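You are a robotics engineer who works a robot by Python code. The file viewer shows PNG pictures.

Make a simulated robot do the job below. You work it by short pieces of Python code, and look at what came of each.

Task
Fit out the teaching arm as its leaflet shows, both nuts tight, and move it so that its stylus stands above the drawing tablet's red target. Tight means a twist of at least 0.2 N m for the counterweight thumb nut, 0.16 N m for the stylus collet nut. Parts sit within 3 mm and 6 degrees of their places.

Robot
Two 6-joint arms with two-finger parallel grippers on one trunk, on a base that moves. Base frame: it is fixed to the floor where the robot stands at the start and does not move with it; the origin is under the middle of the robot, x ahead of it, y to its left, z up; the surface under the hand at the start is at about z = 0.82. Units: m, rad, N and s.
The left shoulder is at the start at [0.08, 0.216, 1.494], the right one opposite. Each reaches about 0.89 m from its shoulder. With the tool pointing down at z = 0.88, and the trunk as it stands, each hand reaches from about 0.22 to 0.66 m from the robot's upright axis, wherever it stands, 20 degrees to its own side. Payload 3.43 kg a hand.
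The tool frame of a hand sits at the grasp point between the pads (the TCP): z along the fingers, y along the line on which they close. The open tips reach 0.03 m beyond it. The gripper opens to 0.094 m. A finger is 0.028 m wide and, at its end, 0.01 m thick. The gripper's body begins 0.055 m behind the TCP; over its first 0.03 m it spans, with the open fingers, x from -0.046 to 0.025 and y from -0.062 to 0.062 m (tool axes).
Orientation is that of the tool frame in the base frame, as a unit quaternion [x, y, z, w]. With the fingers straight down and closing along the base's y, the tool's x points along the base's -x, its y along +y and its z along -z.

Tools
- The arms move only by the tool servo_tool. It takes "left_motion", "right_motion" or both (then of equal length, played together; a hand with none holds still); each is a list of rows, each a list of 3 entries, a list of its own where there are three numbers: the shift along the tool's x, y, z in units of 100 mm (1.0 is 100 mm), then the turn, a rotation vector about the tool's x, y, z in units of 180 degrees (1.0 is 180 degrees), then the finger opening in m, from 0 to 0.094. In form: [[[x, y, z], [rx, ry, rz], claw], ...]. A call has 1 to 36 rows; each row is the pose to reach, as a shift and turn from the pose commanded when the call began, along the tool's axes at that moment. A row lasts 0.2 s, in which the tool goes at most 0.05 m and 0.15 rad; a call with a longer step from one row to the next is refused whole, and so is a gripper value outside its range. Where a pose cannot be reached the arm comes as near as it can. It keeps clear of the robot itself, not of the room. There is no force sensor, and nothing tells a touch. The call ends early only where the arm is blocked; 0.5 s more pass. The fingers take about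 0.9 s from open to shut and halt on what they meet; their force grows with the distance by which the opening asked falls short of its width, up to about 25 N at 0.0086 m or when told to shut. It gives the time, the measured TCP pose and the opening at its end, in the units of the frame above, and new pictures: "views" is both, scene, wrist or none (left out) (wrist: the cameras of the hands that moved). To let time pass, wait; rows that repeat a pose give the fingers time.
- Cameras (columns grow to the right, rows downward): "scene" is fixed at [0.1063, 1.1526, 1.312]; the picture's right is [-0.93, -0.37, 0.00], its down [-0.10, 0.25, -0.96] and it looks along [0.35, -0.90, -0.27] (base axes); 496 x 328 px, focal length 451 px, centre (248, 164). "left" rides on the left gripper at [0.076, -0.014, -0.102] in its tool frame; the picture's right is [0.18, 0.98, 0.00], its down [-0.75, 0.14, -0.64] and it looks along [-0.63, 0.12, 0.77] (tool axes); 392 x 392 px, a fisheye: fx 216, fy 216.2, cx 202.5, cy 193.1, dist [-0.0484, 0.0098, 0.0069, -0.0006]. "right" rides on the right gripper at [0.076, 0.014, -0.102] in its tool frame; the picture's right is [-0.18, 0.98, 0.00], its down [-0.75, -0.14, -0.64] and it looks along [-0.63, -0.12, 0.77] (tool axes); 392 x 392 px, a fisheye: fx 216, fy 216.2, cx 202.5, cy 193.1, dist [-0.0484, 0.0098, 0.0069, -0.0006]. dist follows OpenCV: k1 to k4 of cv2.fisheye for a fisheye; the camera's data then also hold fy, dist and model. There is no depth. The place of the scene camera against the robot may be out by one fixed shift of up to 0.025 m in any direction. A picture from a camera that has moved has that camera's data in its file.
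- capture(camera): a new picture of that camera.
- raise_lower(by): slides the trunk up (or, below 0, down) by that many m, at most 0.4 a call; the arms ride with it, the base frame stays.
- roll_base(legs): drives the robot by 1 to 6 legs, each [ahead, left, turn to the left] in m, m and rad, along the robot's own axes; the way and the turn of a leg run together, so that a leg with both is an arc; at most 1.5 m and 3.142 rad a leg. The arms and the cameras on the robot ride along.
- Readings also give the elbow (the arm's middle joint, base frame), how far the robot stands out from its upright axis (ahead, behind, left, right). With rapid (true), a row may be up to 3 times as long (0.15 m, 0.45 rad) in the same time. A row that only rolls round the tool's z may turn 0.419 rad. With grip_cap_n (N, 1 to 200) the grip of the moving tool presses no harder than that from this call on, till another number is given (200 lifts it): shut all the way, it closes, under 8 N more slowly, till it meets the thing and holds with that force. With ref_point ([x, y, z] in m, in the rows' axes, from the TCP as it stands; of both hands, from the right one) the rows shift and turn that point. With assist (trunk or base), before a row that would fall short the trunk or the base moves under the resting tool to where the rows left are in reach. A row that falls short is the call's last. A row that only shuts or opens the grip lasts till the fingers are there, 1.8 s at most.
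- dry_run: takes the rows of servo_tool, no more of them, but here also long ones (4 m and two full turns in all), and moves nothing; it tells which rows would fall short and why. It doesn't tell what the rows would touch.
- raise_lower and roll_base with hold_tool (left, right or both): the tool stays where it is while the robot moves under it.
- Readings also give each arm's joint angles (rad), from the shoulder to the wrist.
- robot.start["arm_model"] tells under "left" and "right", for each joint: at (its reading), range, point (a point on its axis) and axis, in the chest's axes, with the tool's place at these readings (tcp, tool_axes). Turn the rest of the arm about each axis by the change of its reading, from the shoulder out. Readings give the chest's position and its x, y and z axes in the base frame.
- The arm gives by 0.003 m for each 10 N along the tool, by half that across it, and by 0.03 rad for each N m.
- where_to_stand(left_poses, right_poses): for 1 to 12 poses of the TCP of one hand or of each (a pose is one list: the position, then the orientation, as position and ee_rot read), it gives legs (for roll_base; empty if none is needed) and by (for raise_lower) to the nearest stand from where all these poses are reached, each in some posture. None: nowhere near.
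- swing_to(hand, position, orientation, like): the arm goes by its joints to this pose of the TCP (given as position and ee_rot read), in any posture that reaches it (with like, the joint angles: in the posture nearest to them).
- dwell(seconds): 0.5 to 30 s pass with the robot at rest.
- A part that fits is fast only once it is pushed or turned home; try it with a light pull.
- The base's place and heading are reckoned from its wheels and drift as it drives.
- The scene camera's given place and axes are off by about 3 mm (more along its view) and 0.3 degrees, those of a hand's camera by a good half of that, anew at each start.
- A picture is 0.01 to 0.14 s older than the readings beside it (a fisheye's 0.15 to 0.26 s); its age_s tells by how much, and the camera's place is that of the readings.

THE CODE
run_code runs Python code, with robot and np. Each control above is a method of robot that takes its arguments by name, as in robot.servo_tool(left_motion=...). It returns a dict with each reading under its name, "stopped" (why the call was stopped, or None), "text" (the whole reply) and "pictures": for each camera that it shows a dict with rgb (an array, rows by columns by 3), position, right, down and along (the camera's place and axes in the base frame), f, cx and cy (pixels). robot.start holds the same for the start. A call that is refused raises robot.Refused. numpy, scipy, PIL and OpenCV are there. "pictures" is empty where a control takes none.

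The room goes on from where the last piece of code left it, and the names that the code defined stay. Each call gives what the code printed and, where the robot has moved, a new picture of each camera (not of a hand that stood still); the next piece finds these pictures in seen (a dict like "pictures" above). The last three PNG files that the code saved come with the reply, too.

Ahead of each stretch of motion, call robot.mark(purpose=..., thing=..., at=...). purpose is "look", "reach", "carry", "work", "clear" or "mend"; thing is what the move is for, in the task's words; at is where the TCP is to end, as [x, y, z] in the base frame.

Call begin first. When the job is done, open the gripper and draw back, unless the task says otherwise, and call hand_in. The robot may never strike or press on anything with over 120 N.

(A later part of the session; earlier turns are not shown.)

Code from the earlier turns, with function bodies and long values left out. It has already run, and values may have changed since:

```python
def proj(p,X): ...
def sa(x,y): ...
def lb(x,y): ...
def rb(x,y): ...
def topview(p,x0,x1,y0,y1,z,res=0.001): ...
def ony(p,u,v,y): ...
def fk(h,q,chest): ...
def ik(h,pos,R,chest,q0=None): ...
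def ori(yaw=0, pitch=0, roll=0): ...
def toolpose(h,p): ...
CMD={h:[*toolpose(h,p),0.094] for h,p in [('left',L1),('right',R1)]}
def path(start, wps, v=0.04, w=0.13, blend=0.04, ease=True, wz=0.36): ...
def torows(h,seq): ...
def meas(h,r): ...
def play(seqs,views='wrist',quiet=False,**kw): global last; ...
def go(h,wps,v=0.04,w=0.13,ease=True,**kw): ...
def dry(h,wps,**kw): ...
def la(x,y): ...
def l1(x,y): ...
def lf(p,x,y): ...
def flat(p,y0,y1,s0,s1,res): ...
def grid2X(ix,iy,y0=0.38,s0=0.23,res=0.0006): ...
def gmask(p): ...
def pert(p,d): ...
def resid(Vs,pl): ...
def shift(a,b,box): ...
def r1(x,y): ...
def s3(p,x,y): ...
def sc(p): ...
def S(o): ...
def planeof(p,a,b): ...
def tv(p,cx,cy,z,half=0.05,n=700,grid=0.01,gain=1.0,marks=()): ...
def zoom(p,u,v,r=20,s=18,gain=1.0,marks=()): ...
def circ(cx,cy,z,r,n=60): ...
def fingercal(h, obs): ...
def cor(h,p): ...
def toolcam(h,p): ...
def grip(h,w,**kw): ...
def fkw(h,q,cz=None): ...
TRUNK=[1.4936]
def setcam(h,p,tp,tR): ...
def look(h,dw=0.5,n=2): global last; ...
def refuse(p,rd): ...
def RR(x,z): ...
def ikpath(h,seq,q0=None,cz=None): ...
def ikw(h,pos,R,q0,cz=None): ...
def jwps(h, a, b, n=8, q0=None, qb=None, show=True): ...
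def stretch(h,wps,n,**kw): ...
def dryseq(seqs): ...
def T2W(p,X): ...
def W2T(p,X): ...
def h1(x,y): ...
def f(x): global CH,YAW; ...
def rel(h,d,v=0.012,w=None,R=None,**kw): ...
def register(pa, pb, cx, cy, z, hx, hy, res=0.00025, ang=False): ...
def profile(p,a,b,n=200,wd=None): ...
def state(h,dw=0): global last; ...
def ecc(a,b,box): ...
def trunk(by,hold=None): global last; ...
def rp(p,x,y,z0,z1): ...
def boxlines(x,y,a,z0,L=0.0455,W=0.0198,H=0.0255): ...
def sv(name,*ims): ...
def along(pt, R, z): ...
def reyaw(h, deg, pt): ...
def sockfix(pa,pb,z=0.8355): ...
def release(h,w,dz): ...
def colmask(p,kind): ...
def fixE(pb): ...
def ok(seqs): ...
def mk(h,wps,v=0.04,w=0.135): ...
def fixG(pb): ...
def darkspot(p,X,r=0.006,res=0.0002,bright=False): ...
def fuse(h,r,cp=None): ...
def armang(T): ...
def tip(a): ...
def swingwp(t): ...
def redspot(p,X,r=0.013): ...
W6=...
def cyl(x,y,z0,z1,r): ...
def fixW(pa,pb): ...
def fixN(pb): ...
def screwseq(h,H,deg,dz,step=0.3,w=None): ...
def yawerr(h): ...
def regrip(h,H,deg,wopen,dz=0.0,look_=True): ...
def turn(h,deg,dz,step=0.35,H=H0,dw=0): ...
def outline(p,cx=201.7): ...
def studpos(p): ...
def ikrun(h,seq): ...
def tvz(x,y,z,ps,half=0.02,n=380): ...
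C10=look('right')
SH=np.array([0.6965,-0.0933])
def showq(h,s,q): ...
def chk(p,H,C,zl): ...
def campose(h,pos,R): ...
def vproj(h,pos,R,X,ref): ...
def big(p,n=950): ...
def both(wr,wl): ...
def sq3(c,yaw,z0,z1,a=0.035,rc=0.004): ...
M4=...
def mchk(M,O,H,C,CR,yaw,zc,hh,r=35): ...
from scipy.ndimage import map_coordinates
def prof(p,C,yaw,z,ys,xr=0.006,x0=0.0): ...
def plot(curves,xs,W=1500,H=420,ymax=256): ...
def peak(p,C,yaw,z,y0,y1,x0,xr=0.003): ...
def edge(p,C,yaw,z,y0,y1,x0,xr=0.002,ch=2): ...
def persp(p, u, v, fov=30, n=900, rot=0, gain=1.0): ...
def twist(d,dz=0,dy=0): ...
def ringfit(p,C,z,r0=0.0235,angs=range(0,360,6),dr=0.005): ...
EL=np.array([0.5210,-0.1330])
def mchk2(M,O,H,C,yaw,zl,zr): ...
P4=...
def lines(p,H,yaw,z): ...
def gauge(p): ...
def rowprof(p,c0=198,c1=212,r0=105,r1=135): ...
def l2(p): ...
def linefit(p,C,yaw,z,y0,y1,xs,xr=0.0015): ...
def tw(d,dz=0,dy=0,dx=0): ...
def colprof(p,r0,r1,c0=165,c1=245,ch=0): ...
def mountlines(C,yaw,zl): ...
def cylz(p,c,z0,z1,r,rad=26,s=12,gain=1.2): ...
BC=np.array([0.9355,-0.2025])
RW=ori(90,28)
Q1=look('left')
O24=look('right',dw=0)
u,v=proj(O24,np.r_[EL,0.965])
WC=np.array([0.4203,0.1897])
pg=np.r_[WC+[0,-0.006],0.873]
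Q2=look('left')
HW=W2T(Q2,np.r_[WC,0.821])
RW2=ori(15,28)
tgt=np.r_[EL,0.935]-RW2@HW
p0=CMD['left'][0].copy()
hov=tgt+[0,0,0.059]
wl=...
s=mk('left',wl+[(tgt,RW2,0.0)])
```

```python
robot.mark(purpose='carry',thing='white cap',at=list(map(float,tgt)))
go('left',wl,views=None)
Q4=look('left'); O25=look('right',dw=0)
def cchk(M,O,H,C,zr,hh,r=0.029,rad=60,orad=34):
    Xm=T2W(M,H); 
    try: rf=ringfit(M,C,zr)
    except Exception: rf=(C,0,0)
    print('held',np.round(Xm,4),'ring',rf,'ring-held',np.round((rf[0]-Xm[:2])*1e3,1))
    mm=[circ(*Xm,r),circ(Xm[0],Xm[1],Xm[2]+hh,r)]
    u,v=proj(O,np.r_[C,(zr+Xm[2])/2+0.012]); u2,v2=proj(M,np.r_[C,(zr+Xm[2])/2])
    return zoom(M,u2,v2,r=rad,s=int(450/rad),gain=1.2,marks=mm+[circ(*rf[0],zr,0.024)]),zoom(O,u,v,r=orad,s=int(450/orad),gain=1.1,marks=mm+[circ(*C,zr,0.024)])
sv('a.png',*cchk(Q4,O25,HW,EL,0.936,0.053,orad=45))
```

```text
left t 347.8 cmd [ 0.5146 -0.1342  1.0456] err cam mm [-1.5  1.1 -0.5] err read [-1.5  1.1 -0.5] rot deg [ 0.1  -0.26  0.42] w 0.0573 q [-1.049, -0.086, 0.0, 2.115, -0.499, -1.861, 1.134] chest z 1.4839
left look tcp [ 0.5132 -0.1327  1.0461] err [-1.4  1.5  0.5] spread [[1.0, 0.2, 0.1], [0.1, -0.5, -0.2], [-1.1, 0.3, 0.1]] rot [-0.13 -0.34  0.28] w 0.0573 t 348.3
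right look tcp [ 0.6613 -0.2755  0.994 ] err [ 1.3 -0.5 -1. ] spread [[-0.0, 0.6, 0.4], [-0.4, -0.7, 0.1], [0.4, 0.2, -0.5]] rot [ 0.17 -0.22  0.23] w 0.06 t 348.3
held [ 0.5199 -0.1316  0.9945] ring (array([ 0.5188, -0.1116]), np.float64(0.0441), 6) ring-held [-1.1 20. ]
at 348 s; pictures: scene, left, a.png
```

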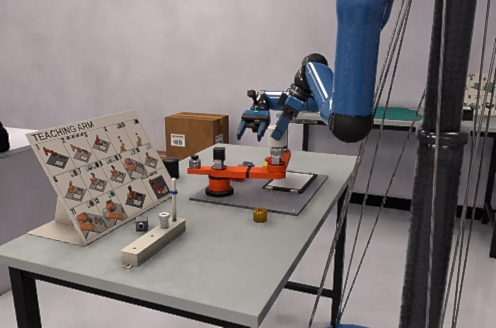

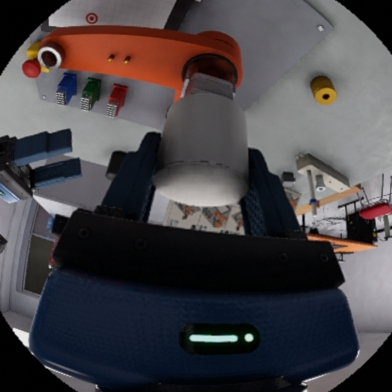

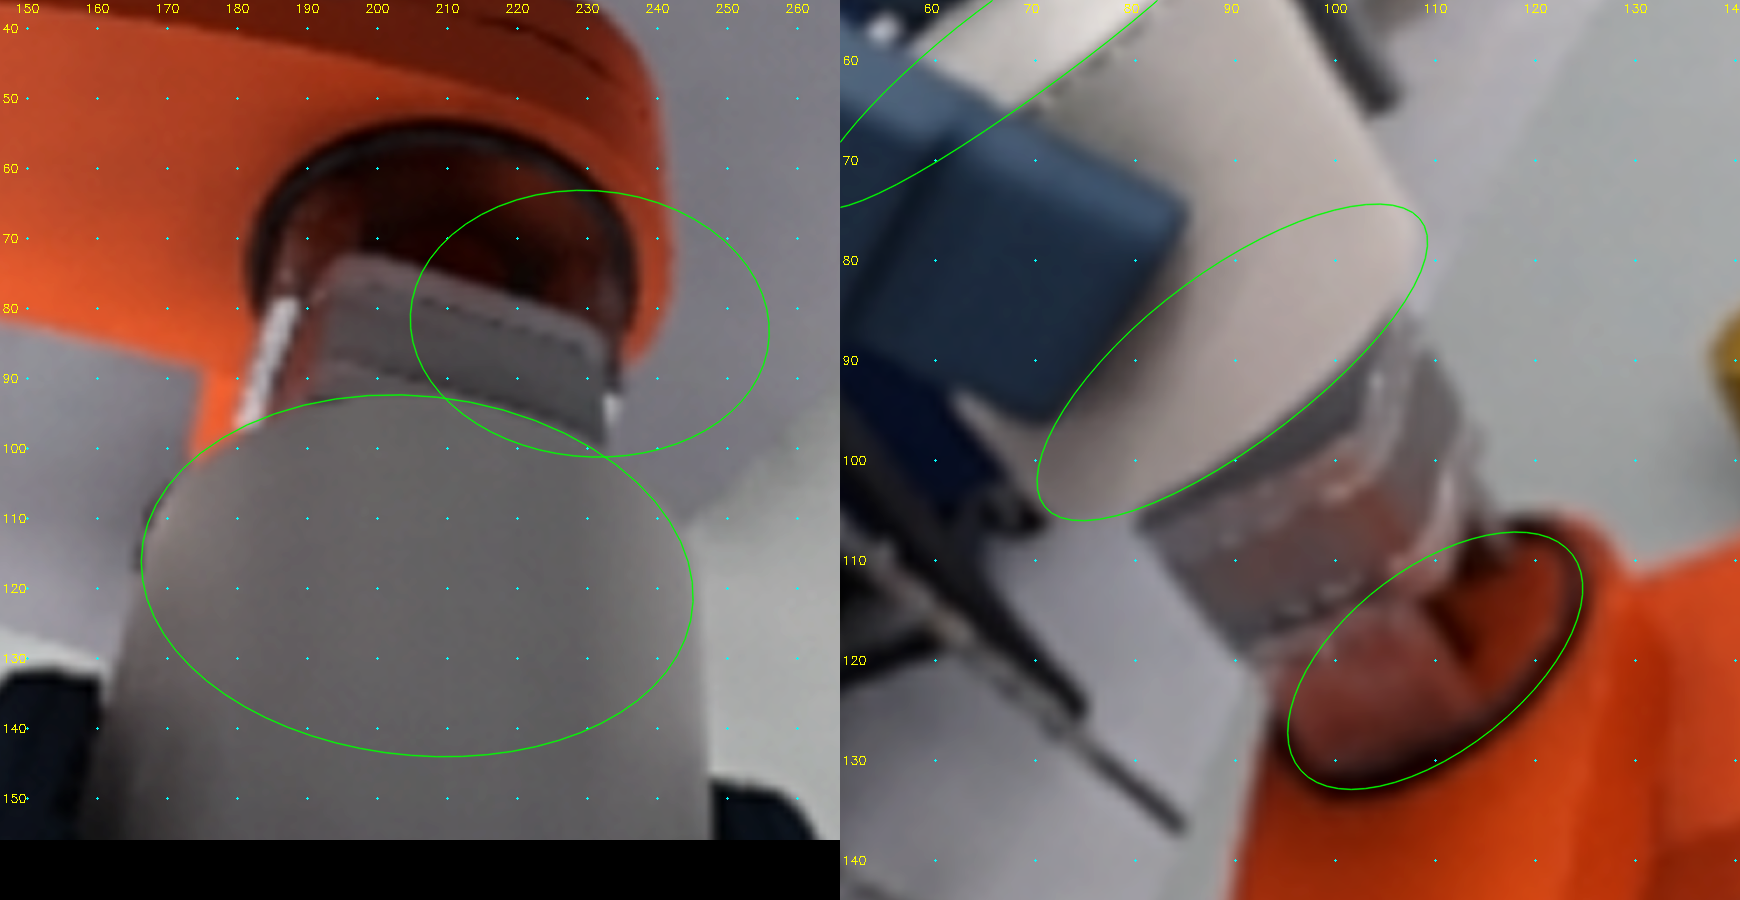

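```python
from scipy.optimize import least_squares
def edgefit(p,C,z,r0,angs,ch=0,sign=1,dr=0.004,fixR=None,thr=12,show=False):
    g=p['rgb'].astype(float); g=g[...,ch] if isinstance(ch,int) else g@np.array(ch,float); pts=[]; C=np.array(C[:2],float)
    for a in angs:
        e=np.array([np.cos(np.radians(a)),np.sin(np.radians(a))]); rs=np.arange(r0-dr,r0+dr,0.0001)
        uv=np.array([proj(p,np.r_[C+e*r,z]) for r in rs]); c=map_coordinates(g,[uv[:,1],uv[:,0]],order=3)
        d=np.gradient(c)*10; d=np.abs(d) if sign==0 else d*sign; i=np.argmax(d)
        if 3<i<len(c)-3 and d[i]>thr: pts.append(C+e*rs[i])
    pts=np.array(pts)
    f=(lambda x:np.linalg.norm(pts-x[:2],axis=1)-(fixR or x[2]))
    r=least_squares(f,np.r_[C,r0],loss='soft_l1',f_scale=0.0002,x_scale=1e-3)
    return np.round(r.x[:2],4),round(fixR or r.x[2],4),len(pts),round(float(np.median(np.abs(r.fun)))*1e3,2)
print('P4',edgefit(P4,EL,0.935,0.0255,range(-20,200,5)),'M4',edgefit(M4,SH,0.9135,0.0255,range(-20,200,5)),'C10',edgefit(C10,SH,0.9135,0.0255,range(120,250,5)),'W6',edgefit(W6,SH,0.9135,0.0255,range(0,360,5)))
print('Q4 ring',edgefit(Q4,EL,0.935,0.0255,range(95,300,5)))
Xw=T2W(Q4,HW)
print('Q4 rim',Xw,edgefit(Q4,Xw,Xw[2],0.029,range(115,280,5),sign=0,ch=(1,0,-1),thr=4),edgefit(Q4,Xw,Xw[2],0.029,range(115,280,5),sign=0,ch=2,thr=3))
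print('O25 ring',edgefit(O25,EL,0.935,0.0255,range(-130,60,5)))
print('O25 rim',edgefit(O25,Xw,Xw[2],0.029,range(-130,30,5),sign=-1,ch=1,thr=3,dr=0.005))
sv('a.png',tv(Q4,EL[0],EL[1],0.935,half=0.04,n=640,marks=[(*EL,0.0255)],gain=1.4),tv(Q4,EL[0],EL[1],Xw[2],half=0.04,n=640,marks=[(*Xw[:2],0.029)],gain=1.4),tv(O25,EL[0],EL[1],Xw[2],half=0.04,n=640,marks=[(*Xw[:2],0.029)]))
```

```text
P4 (array([ 0.5212, -0.1331]), np.float64(0.026), 44, 0.12) M4 (array([ 0.6966, -0.0918]), np.float64(0.0259), 44, 0.09) C10 (array([ 0.6974, -0.0926]), np.float64(0.0264), 25, 0.07) W6 (array([ 0.6964, -0.0929]), np.float64(0.0257), 71, 0.14)
Q4 ring (array([ 0.5209, -0.1326]), np.float64(0.0258), 41, 0.1)
Q4 rim [ 0.51987647 -0.13156245  0.99453043] (array([ 0.5153, -0.1359]), np.float64(0.0247), 12, 0.5) (array([ 0.5193, -0.1312]), np.float64(0.0291), 33, 0.44)
O25 ring (array([ 0.5205, -0.1326]), np.float64(0.0254), 38, 0.24)
O25 rim (array([ 0.5179, -0.1305]), np.float64(0.0297), 27, 0.18)
at 348 s; pictures: a.png
```

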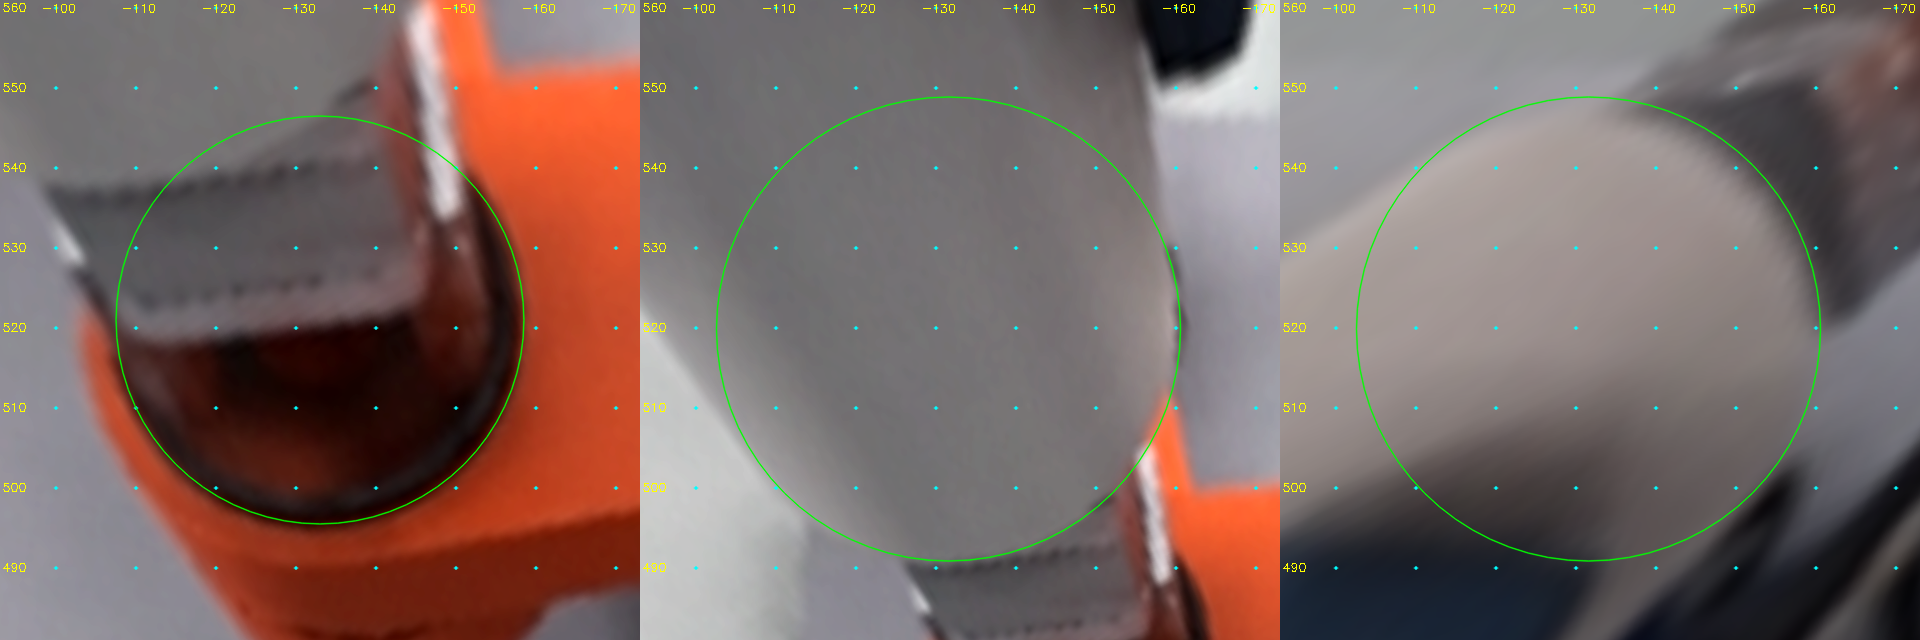

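```python
p0=CMD['left'][0].copy(); d=np.array([0.0011,-0.0011,0])
go('left',[(p0+d+[0,0,-0.004],RW2,0.0,0.004),(p0+d+[0,0,-0.046],RW2,0.0,0.009)],views=None)
Q5=look('left'); O26=look('right',dw=0)
def capchk(Q,O,H,C,zl,aq,ao):
    Xw=T2W(Q,H); 
    for nm,f in (('Q ring',lambda:edgefit(Q,C,zl,0.0258,aq,fixR=0.0258)),('O ring',lambda:edgefit(O,C,zl,0.0258,ao,fixR=0.0256)),('O rim',lambda:edgefit(O,Xw,Xw[2],0.029,ao,sign=-1,ch=1,thr=3,dr=0.005,fixR=0.0292))):
        try: print(nm,f())
        except Exception as e: print(nm,'none')
    print('held',np.round(Xw,4))
    mm=[circ(*Xw,0.029),circ(*C,zl,0.0258)]
    u,v=proj(O,np.r_[C,zl+0.015]); u2,v2=proj(Q,np.r_[C,zl])
    return zoom(Q,u2,v2,r=50,s=9,gain=1.3,marks=mm),zoom(O,u,v,r=30,s=15,gain=1.1,marks=mm)
sv('a.png',*capchk(Q5,O26,HW,EL,0.935,range(130,260,4),range(-120,20,4)))
```

```text
left t 349.9 cmd [ 0.5157 -0.1353  0.9996] err cam mm [ 0.2  0.4 -1.4] err read [ 0.2  0.4 -1.4] rot deg [-0.06 -0.5   0.24] w 0.0573 q [-1.044, -0.119, 0.0, 1.993, -0.482, -1.717, 1.206] chest z 1.4839
left look tcp [ 0.5158 -0.1345  0.9987] err [ 0.   0.8 -0.9] spread [[0.1, -0.4, -0.1], [-0.3, -0.2, -0.2], [0.1, 0.5, 0.3]] rot [-0.09 -0.36  0.28] w 0.0573 t 350.4
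right look tcp [ 0.6613 -0.2754  0.9941] err [ 1.3 -0.4 -0.9] spread [[-0.1, 0.6, 0.4], [-0.3, -0.8, 0.0], [0.4, 0.2, -0.5]] rot [ 0.16 -0.22  0.23] w 0.06 t 350.4
Q ring (array([ 0.5211, -0.1333]), 0.0258, 32, 0.08)
O ring (array([ 0.5204, -0.1322]), 0.0256, 35, 0.18)
O rim (array([ 0.521 , -0.1319]), 0.0292, 35, 0.22)
held [ 0.5224 -0.1334  0.9471]
at 350 s; pictures: scene, left, a.png
```

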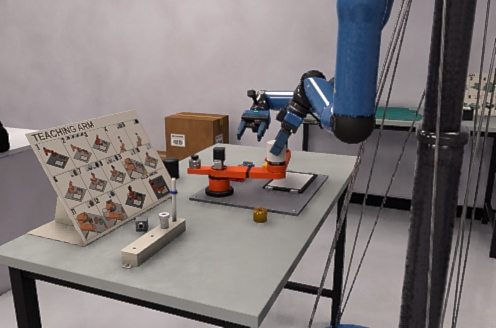

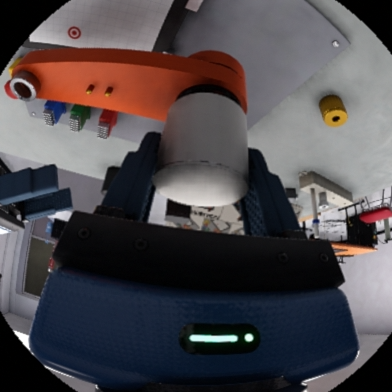

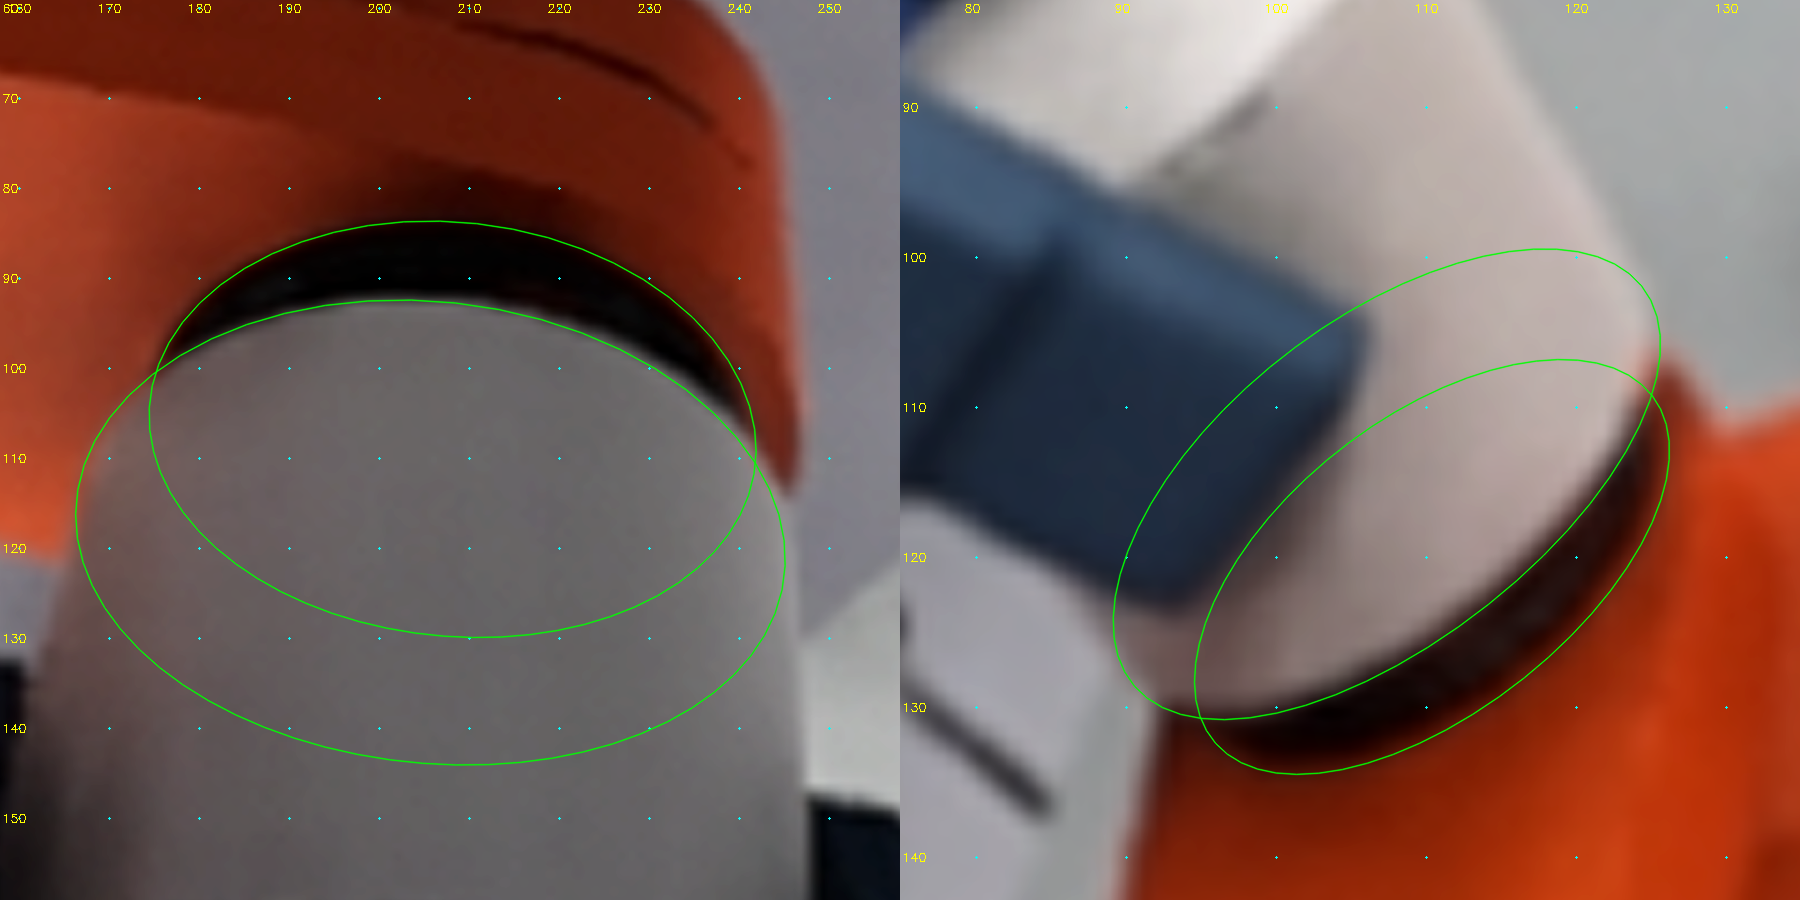

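```python
robot.mark(purpose='work',thing='white cap',at=list(map(float,CMD['left'][0]+[0,0,-0.012])))
rel('left',[-0.0007,-0.0002,-0.0135],v=0.003)
Q6=look('left'); O27=look('right',dw=0)
sv('a.png',*capchk(Q6,O27,HW,EL,0.935,range(130,260,4),range(-120,20,4)))
```

```text
left look tcp [ 0.5169 -0.1344  0.9901] err [1.8 1.1 4. ] spread [[0.5, 0.2, -0.3], [0.1, -0.8, 0.0], [-0.6, 0.6, 0.3]] rot [-0.09 -0.34  0.29] w 0.0573 t 352.3
right look tcp [ 0.661  -0.2754  0.9932] err [ 1.  -0.4 -1.8] spread [[0.3, -0.1, -1.0], [0.4, -0.8, 1.0], [-0.7, 0.9, 0.1]] rot [ 0.1  -0.27  0.2 ] w 0.06 t 352.3
Q ring (array([ 0.5207, -0.1331]), 0.0258, 17, 0.25)
O ring none
O rim (array([ 0.5225, -0.1329]), 0.0292, 35, 0.33)
held [ 0.5235 -0.1333  0.9385]
at 352 s; pictures: scene, left, a.png
```

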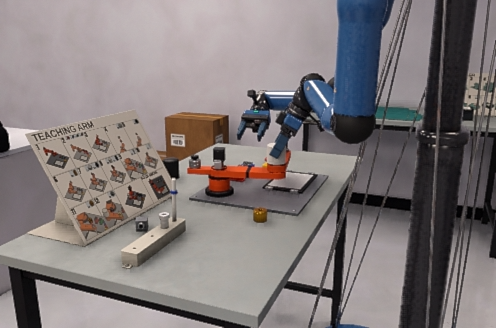

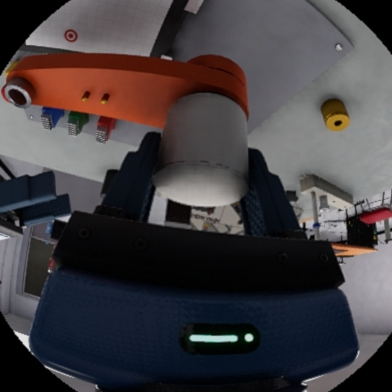

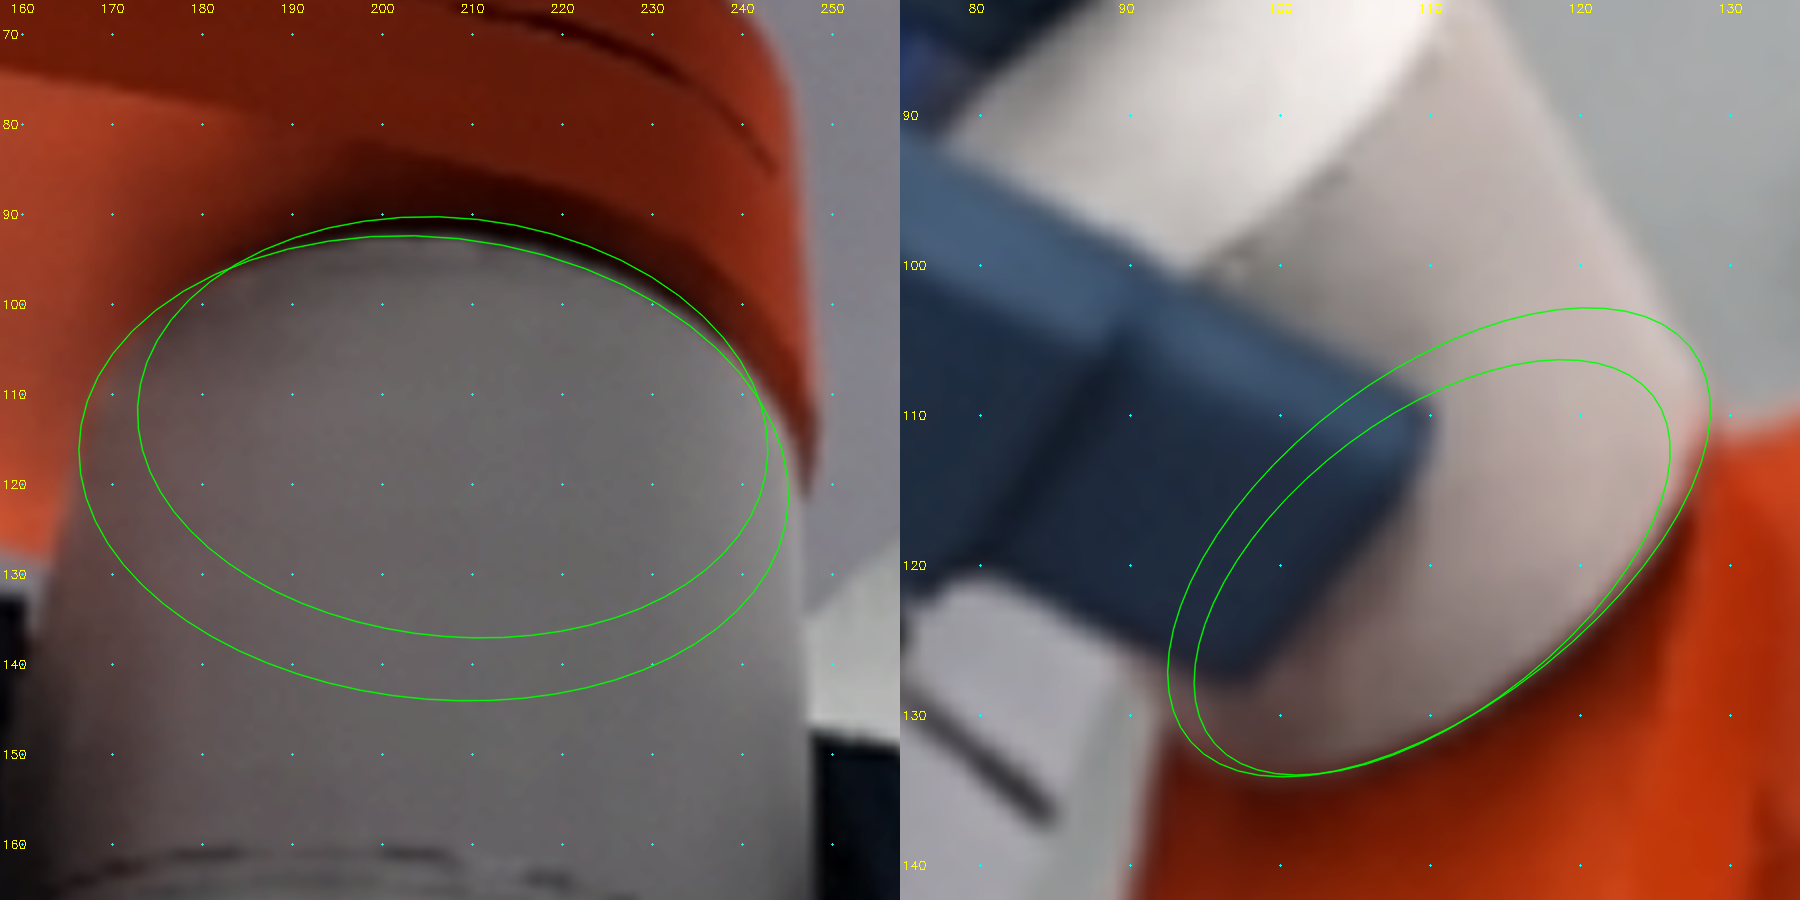

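```python
p0=CMD['left'][0].copy()
seq=[(p0+[-0.0006,0,0.003],RW2,0.0),(p0+[-0.0012,0,0.0035],RW2,0.0),(p0+[-0.0018,0,0.003],RW2,0.0),(p0+[-0.0024,0,0.0025],RW2,0.0),(p0+[-0.0028,0,0.002],RW2,0.0)]
play({'left':seq},views=None)
Q7=look('left'); O28=look('right',dw=0)
sv('a.png',*capchk(Q7,O28,HW,EL,0.935,range(130,260,4),range(-120,20,4)))
```

```text
left t 353.4 cmd [ 0.5122 -0.1355  0.9881] err cam mm [2.4 2.5 0.5] err read [2.4 2.5 0.5] rot deg [-0.31 -0.53  0.3 ] w 0.0573 q [-1.051, -0.131, 0.0, 1.972, -0.483, -1.686, 1.229] chest z 1.4837
left look tcp [ 0.514  -0.1336  0.9884] err [1.8 1.9 0.3] spread [[0.6, 0.6, 0.1], [-0.5, -1.0, -0.5], [-0.0, 0.3, 0.4]] rot [-0.32 -0.63  0.27] w 0.0573 t 353.9
right look tcp [ 0.6615 -0.276   0.9935] err [ 1.5 -1.  -1.5] spread [[0.2, -0.0, -1.0], [-0.5, -0.2, 0.5], [0.3, 0.2, 0.5]] rot [ 0.1  -0.16  0.24] w 0.06 t 353.9
Q ring (array([ 0.5175, -0.134 ]), 0.0258, 4, 0.18)
O ring none
O rim (array([ 0.5197, -0.1326]), 0.0292, 35, 0.23)
held [ 0.5209 -0.1327  0.9369]
at 354 s; pictures: scene, a.png
```

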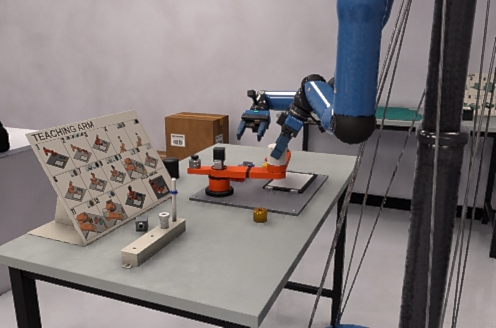

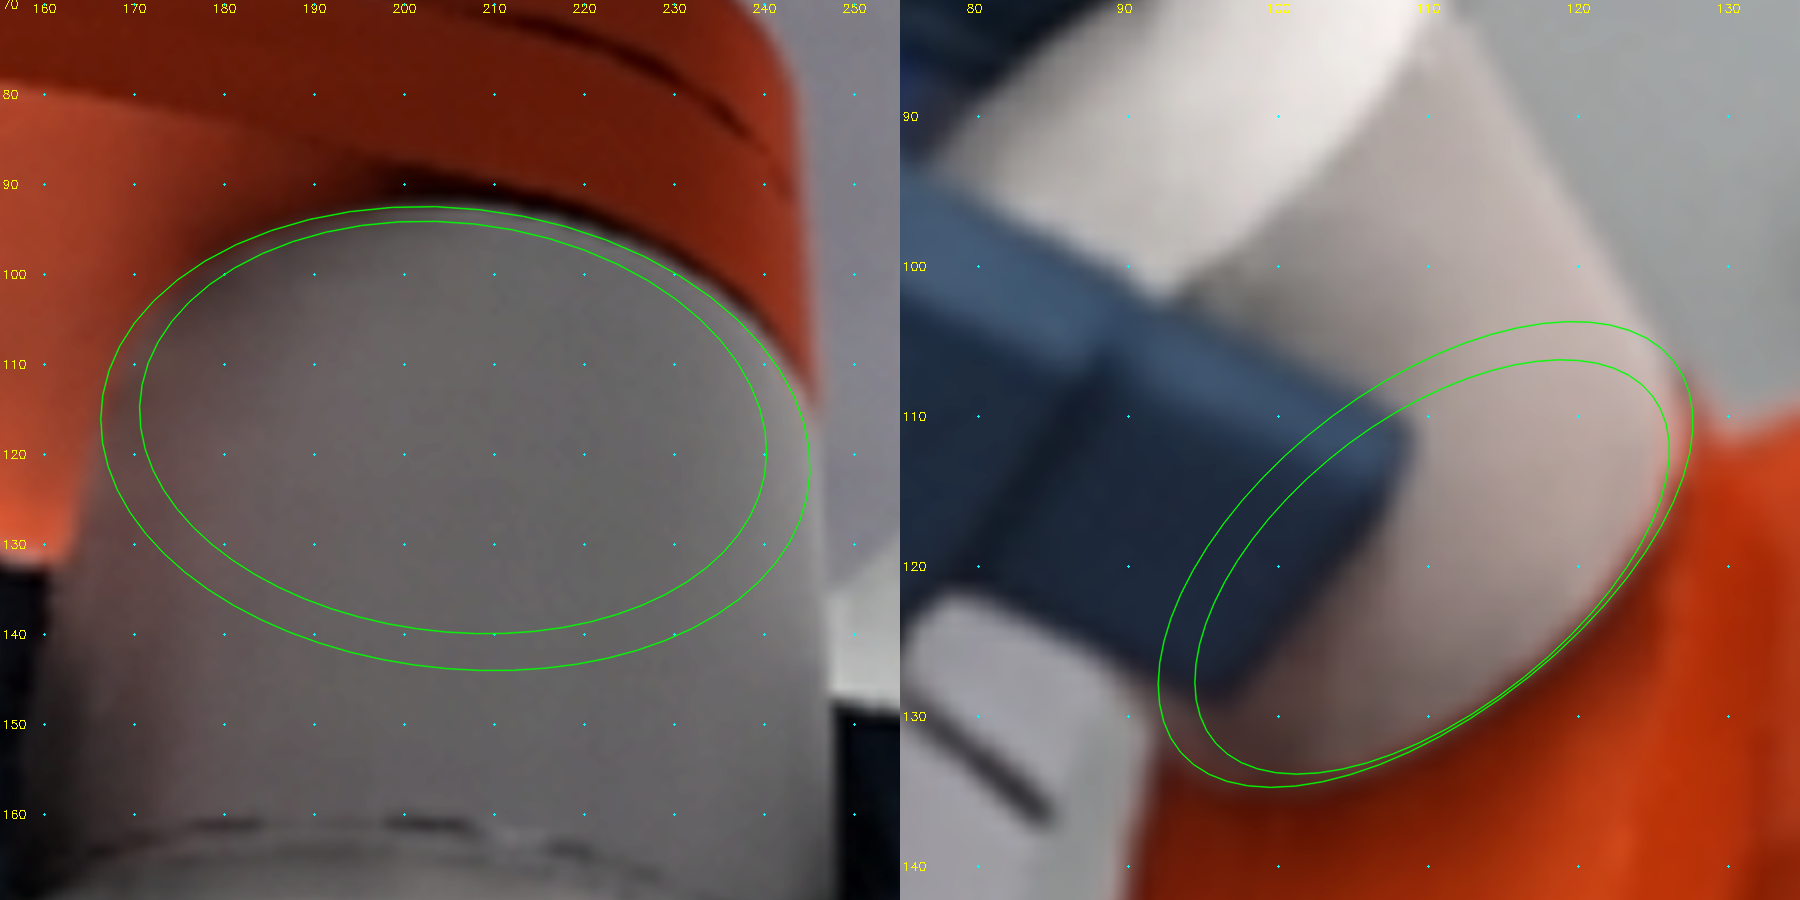

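```python
rel('left',[0.0004,0.0004,-0.009],v=0.003)
Q8=look('left'); O29=look('right',dw=0)
sv('a.png',*capchk(Q8,O29,HW,EL,0.935,range(130,260,4),range(-120,20,4)))
```

```text
left look tcp [ 0.5148 -0.134   0.9864] err [2.2 1.1 7.3] spread [[-0.2, 0.9, 0.5], [0.2, -0.8, -0.5], [0.0, -0.1, 0.0]] rot [-0.01 -0.51  0.13] w 0.0572 t 355.6
right look tcp [ 0.6615 -0.2757  0.9939] err [ 1.5 -0.7 -1.1] spread [[0.4, 0.3, -0.1], [-0.2, -0.5, 0.1], [-0.2, 0.2, 0.0]] rot [ 0.04 -0.22  0.22] w 0.06 t 355.6
Q ring (array([ 0.5167, -0.134 ]), 0.0258, 10, 0.64)
O ring none
O rim (array([ 0.5209, -0.1323]), 0.0292, 35, 0.16)
held [ 0.5216 -0.1328  0.9349]
at 356 s; pictures: scene, a.png
```

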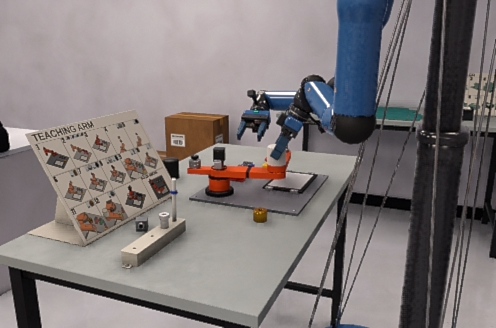

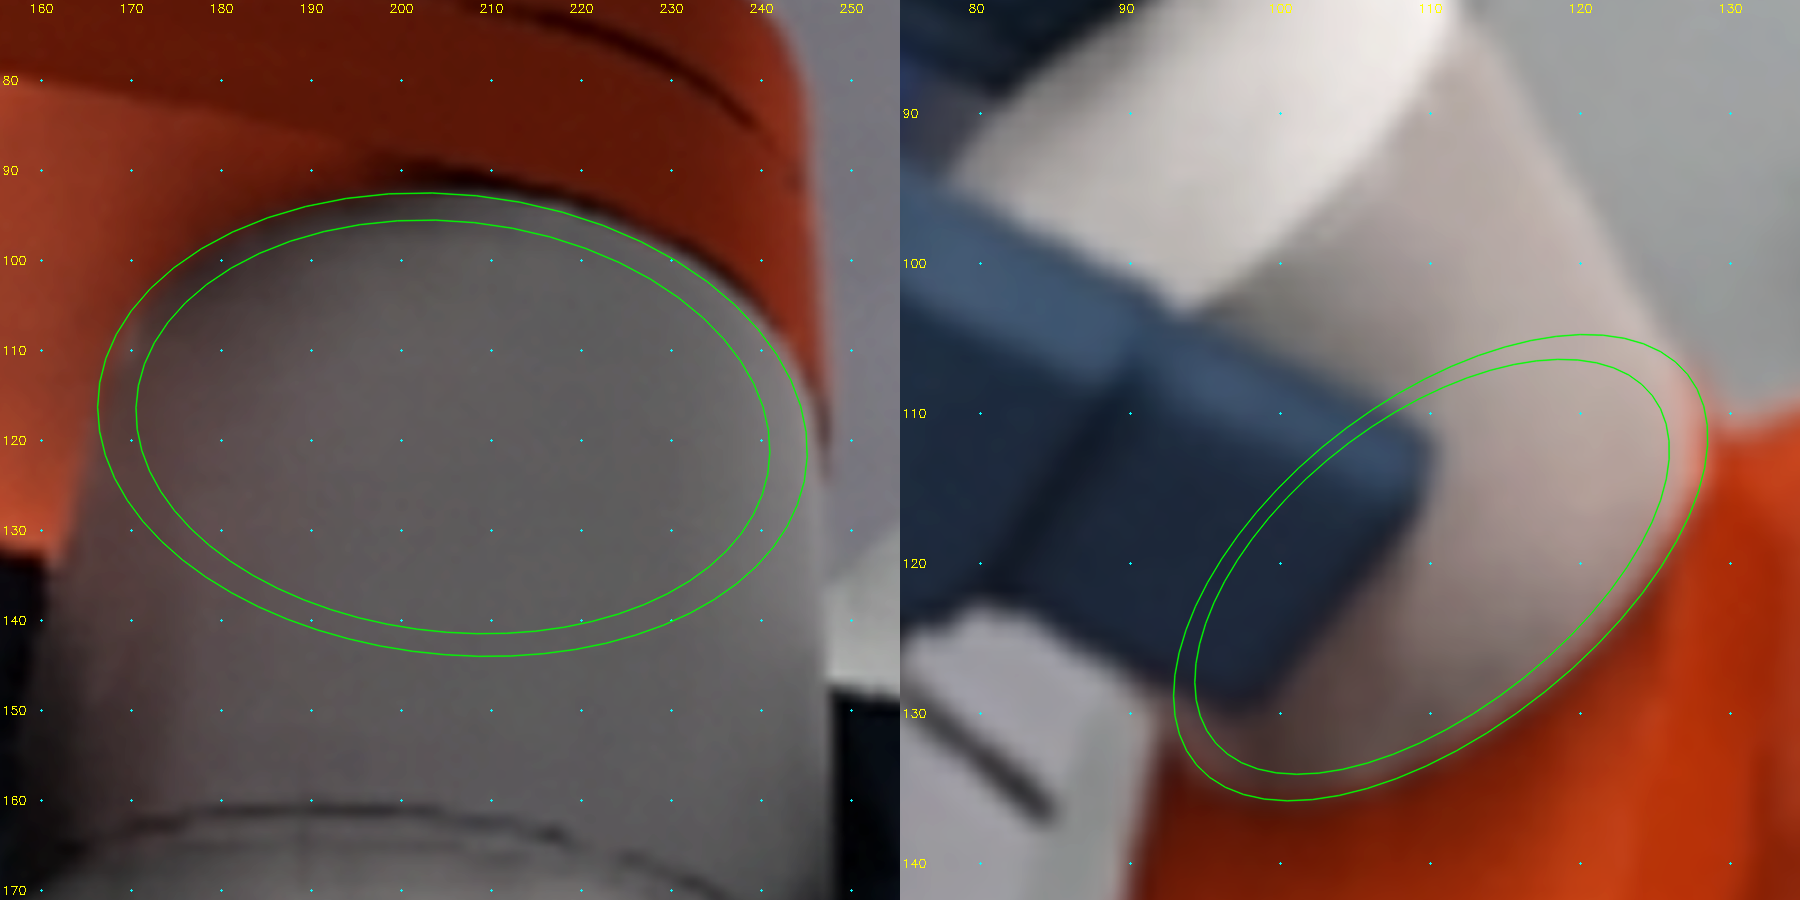

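```python
robot.mark(purpose='clear',thing='white cap',at=[0.61,0.04,1.03])
rel('left',[0,0,0.0065],v=0.007)
grip('left',0.078)
RB=ori(10,32)
pl=CMD['left'][0].copy()
wl=[(pl+[-0.004,0,0.045],RW2,0.082,0.025),(np.array([0.545,-0.05,1.04]),ori(-15,29),0.09),(np.array([0.61,0.04,1.03]),ori(-55,30),0.09)]
wr=[(np.array([0.74,-0.26,1.03]),ori(-60,-25),0.08),(np.array([0.835,-0.22,1.035]),RB,0.09)]
def quat_slerp_check(h,w,q): showq(h,mk(h,w),q)
quat_slerp_check('right',wr,np.array([0.316,0.232,0,1.267,1.079,-1.908,1.319]))
wr2=[(np.array([0.835,-0.22,1.035]),RB,0.09)]
quat_slerp_check('right',wr2,np.array([0.316,0.232,0,1.267,1.079,-1.908,1.319]))
```

```text
left width 0.078 t 357.1
1 [ 0.665 -0.274  0.997] [ 0.3   0.24  0.    1.3   1.05 -1.92  1.33] 0.0 [ 0.195 -0.251 -0.343]
2 [ 0.676 -0.272  1.002] [ 0.26  0.27  0.    1.32  0.96 -1.93  1.32] 0.0 [ 0.209 -0.25  -0.339]
3 [ 0.69  -0.269  1.008] [ 0.21  0.31  0.    1.34  0.85 -1.95  1.3 ] 0.0 [ 0.224 -0.246 -0.333]
4 [ 0.703 -0.267  1.014] [ 0.16  0.36  0.    1.34  0.74 -1.97  1.28] 0.0 [ 0.239 -0.241 -0.326]
5 [ 0.716 -0.265  1.019] [ 0.11  0.4   0.    1.35  0.63 -1.99  1.24] 0.0 [ 0.253 -0.235 -0.319]
6 [ 0.729 -0.262  1.025] [ 0.06  0.44  0.    1.34  0.51 -2.    1.2 ] 0.0 [ 0.267 -0.227 -0.312]
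7 [ 0.741 -0.259  1.029] [ 0.02  0.47  0.    1.34  0.41 -2.    1.14] 0.0 [ 0.277 -0.219 -0.306]
8 [ 0.75  -0.256  1.031] [-0.02  0.47  0.    1.35  0.34 -1.97  1.04] 0.0 [ 0.278 -0.212 -0.305]
9 [ 0.758 -0.252  1.031] [-0.04  0.47  0.    1.38  0.28 -1.93  0.94] 0.0 [ 0.277 -0.207 -0.306]
10 [ 0.766 -0.249  1.031] [-0.07  0.46  0.    1.4   0.22 -1.89  0.84] 0.0 [ 0.274 -0.202 -0.308]
11 [ 0.775 -0.245  1.032] [-0.09  0.45  0.    1.42  0.17 -1.84  0.74] 0.0 [ 0.271 -0.198 -0.309]
12 [ 0.783 -0.242  1.032] [-0.11  0.44  0.    1.44  0.13 -1.78  0.64] 0.0 [ 0.266 -0.194 -0.312]
13 [ 0.791 -0.238  1.033] [-0.13  0.42  0.    1.47  0.09 -1.72  0.54] 0.0 [ 0.261 -0.191 -0.315]
14 [ 0.8   -0.235  1.033] [-0.15  0.41  0.    1.49  0.05 -1.65  0.44] 0.0 [ 0.256 -0.189 -0.318]
15 [ 0.808 -0.231  1.034] [-0.16  0.39  0.    1.5   0.03 -1.58  0.35] 0.0 [ 0.25  -0.187 -0.321]
16 [ 0.816 -0.228  1.034] [-0.18  0.37  0.    1.52  0.01 -1.5   0.25] 0.0 [ 0.244 -0.187 -0.324]
17 [ 0.825 -0.224  1.034] [-0.18  0.36  0.    1.52 -0.   -1.42  0.14] 0.0 [ 0.238 -0.186 -0.327]
18 [ 0.832 -0.221  1.035] [-0.19  0.34  0.    1.53 -0.01 -1.34  0.05] 0.0 [ 0.232 -0.187 -0.329]
19 [ 0.835 -0.22   1.035] [-0.19  0.33  0.    1.53 -0.   -1.3   0.01] 0.0 [ 0.231 -0.187 -0.33 ]
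1 [ 0.664 -0.274  0.996] [ 0.3   0.23  0.    1.29  1.06 -1.91  1.3 ] 0.0 [ 0.194 -0.251 -0.344]
2 [ 0.673 -0.271  0.998] [ 0.27  0.26  0.    1.3   1.   -1.91  1.23] 0.0 [ 0.203 -0.25  -0.341]
3 [ 0.684 -0.268  1.   ] [ 0.24  0.28  0.    1.32  0.93 -1.9   1.16] 0.0 [ 0.212 -0.248 -0.338]
4 [ 0.694 -0.264  1.003] [ 0.2   0.3   0.    1.34  0.86 -1.9   1.08] 0.0 [ 0.22  -0.245 -0.335]
5 [ 0.705 -0.261  1.005] [ 0.17  0.32  0.    1.36  0.79 -1.89  1.  ] 0.0 [ 0.227 -0.241 -0.332]
6 [ 0.716 -0.258  1.008] [ 0.13  0.34  0.    1.38  0.71 -1.87  0.92] 0.0 [ 0.232 -0.236 -0.33 ]
7 [ 0.726 -0.254  1.01 ] [ 0.1   0.35  0.    1.4   0.64 -1.85  0.84] 0.0 [ 0.237 -0.232 -0.328]
8 [ 0.737 -0.251  1.013] [ 0.07  0.36  0.    1.42  0.57 -1.83  0.76] 0.0 [ 0.241 -0.226 -0.326]
9 [ 0.748 -0.248  1.015] [ 0.03  0.36  0.    1.44  0.5  -1.8   0.68] 0.0 [ 0.243 -0.221 -0.325]
10 [ 0.758 -0.244  1.017] [ 0.    0.37  0.    1.46  0.42 -1.76  0.59] 0.0 [ 0.245 -0.216 -0.325]
11 [ 0.769 -0.241  1.02 ] [-0.03  0.37  0.    1.48  0.35 -1.72  0.51] 0.0 [ 0.245 -0.211 -0.324]
12 [ 0.779 -0.237  1.022] [-0.06  0.37  0.    1.5   0.29 -1.67  0.43] 0.0 [ 0.244 -0.206 -0.325]
13 [ 0.79  -0.234  1.025] [-0.09  0.36  0.    1.51  0.22 -1.62  0.35] 0.0 [ 0.243 -0.201 -0.325]
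14 [ 0.801 -0.231  1.027] [-0.12  0.36  0.    1.52  0.16 -1.56  0.27] 0.0 [ 0.241 -0.197 -0.326]
15 [ 0.811 -0.227  1.03 ] [-0.14  0.35  0.    1.53  0.1  -1.49  0.19] 0.0 [ 0.238 -0.193 -0.327]
16 [ 0.822 -0.224  1.032] [-0.16  0.34  0.    1.53  0.05 -1.41  0.11] 0.0 [ 0.235 -0.19  -0.328]
17 [ 0.831 -0.221  1.034] [-0.18  0.34  0.    1.53  0.01 -1.33  0.04] 0.0 [ 0.232 -0.188 -0.33 ]
18 [ 0.835 -0.22   1.035] [-0.19  0.33  0.    1.53 -0.   -1.3   0.01] 0.0 [ 0.231 -0.187 -0.33 ]
at 357 s; pictures: scene, left
```

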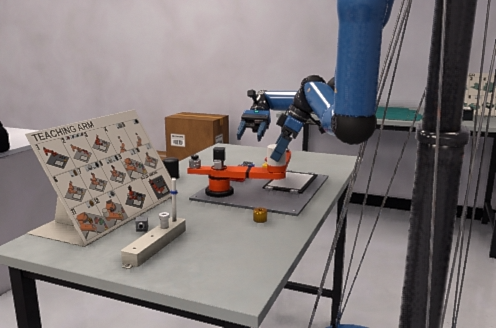

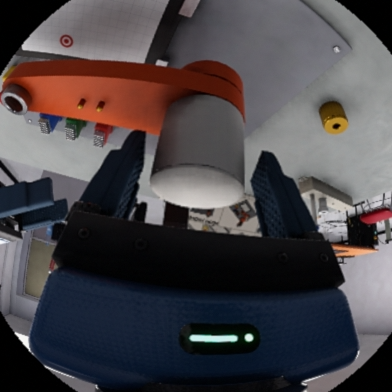

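```python
wl=[(pl+[-0.003,0,0.052],RW2,0.082,0.02),(np.array([0.545,-0.05,1.045]),ori(-15,29),0.09),(np.array([0.61,0.04,1.045]),ori(-55,30),0.09)]
wr=[(np.array([0.925,-0.2045,1.03]),RB,0.09)]
sq=both(wr,wl)
for a in sq['left'][:7]: print(np.round(a[0],3))
if ok(sq):
    robot.mark(purpose='reach',thing='black cap',at=[0.929,-0.2037,0.886])
    play(sq,views=None)
    trunk(-0.085,None)
    print(CMD['right'][0],CMD['left'][0],TRUNK)
    K1=look('right'); KL=look('left',dw=0)
    sv('a.png',cylz(K1,BC,0.821,0.8875,0.029,rad=70,s=6,gain=1.6),tv(K1,BC[0],BC[1],0.8875,half=0.05,n=840,gain=1.6,marks=[(*BC,0.029)]))
```

```text
[ 0.512 -0.135  0.992]
[ 0.511 -0.135  1.009]
[ 0.51  -0.134  1.028]
[ 0.513 -0.127  1.038]
[ 0.519 -0.113  1.04 ]
[ 0.525 -0.099  1.041]
[ 0.531 -0.084  1.042]
19 left hand would fall short: row 2, 3 (row 2: the arm would meet the robot's body; short by 0.014 m and 0.0 rad; another posture of the arm reaches the last pose; with assist the robot looks for a place from which the rows are in reach)
at 357 s; pictures: scene
```

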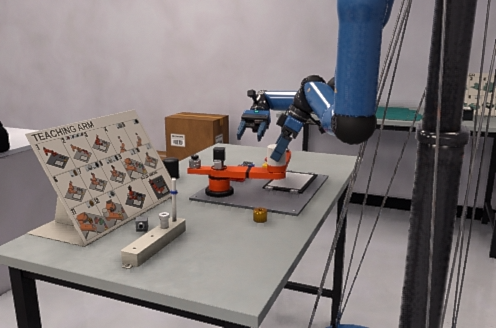

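```python
wl=[(pl+[0.006,0.001,0.052],RW2,0.082,0.02),(np.array([0.55,-0.05,1.045]),ori(-15,29),0.09),(np.array([0.61,0.04,1.045]),ori(-55,30),0.09)]
sq=both(wr,wl)
print(ok({'left':sq['left']}),ok({'right':sq['right']}))
if ok(sq):
    robot.mark(purpose='reach',thing='black cap',at=[0.929,-0.2037,0.886])
    play(sq,views=None)
    trunk(-0.085,None)
    print(CMD['right'][0],CMD['left'][0],TRUNK)
    K1=look('right'); KL=look('left',dw=0)
    sv('a.png',cylz(K1,BC,0.821,0.8875,0.029,rad=70,s=6,gain=1.6),tv(K1,BC[0],BC[1],0.8875,half=0.05,n=840,gain=1.6,marks=[(*BC,0.029)]))
```

```text
True True
right t 361.4 cmd [ 0.925  -0.2045  1.03  ] err cam mm [ 1.6 -0.1 -0.8] err read [ 1.6 -0.1 -0.8] rot deg [ 0.07 -0.06  0.17] w 0.0892 q [-0.183, 0.628, 0.0, 1.031, 0.002, -1.101, 0.0] chest z 1.4851
left t 361.4 cmd [0.61  0.04  1.045] err cam mm [-3.1  2.6 -0.8] err read [-3.1  2.6 -0.8] rot deg [-0.16 -0.18  0.5 ] w 0.0897 q [0.075, -0.164, 0.0, 2.176, 0.449, -1.702, -0.892] chest z 1.4851
trunk 1.3986 [0.1876, -0.1071, 1.3986] [-0.73, 0.11] 363.0
[ 0.925  -0.2045  0.945 ] [0.61 0.04 0.96] [1.3986]
right look tcp [ 0.9269 -0.205   0.9445] err [ 1.9 -0.5 -0.5] spread [[2.2, 0.5, 0.4], [-0.9, -0.7, -0.2], [-1.3, 0.2, -0.2]] rot [0.16 0.04 0.13] w 0.0892 t 363.5
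left look tcp [0.6082 0.0421 0.9591] err [-1.8  2.1 -0.9] spread [[-0.7, -0.0, -0.8], [0.1, -0.4, 0.3], [0.5, 0.4, 0.5]] rot [-0.26 -0.29  0.47] w 0.0897 t 363.5
at 363 s; pictures: scene, right, left, a.png
```

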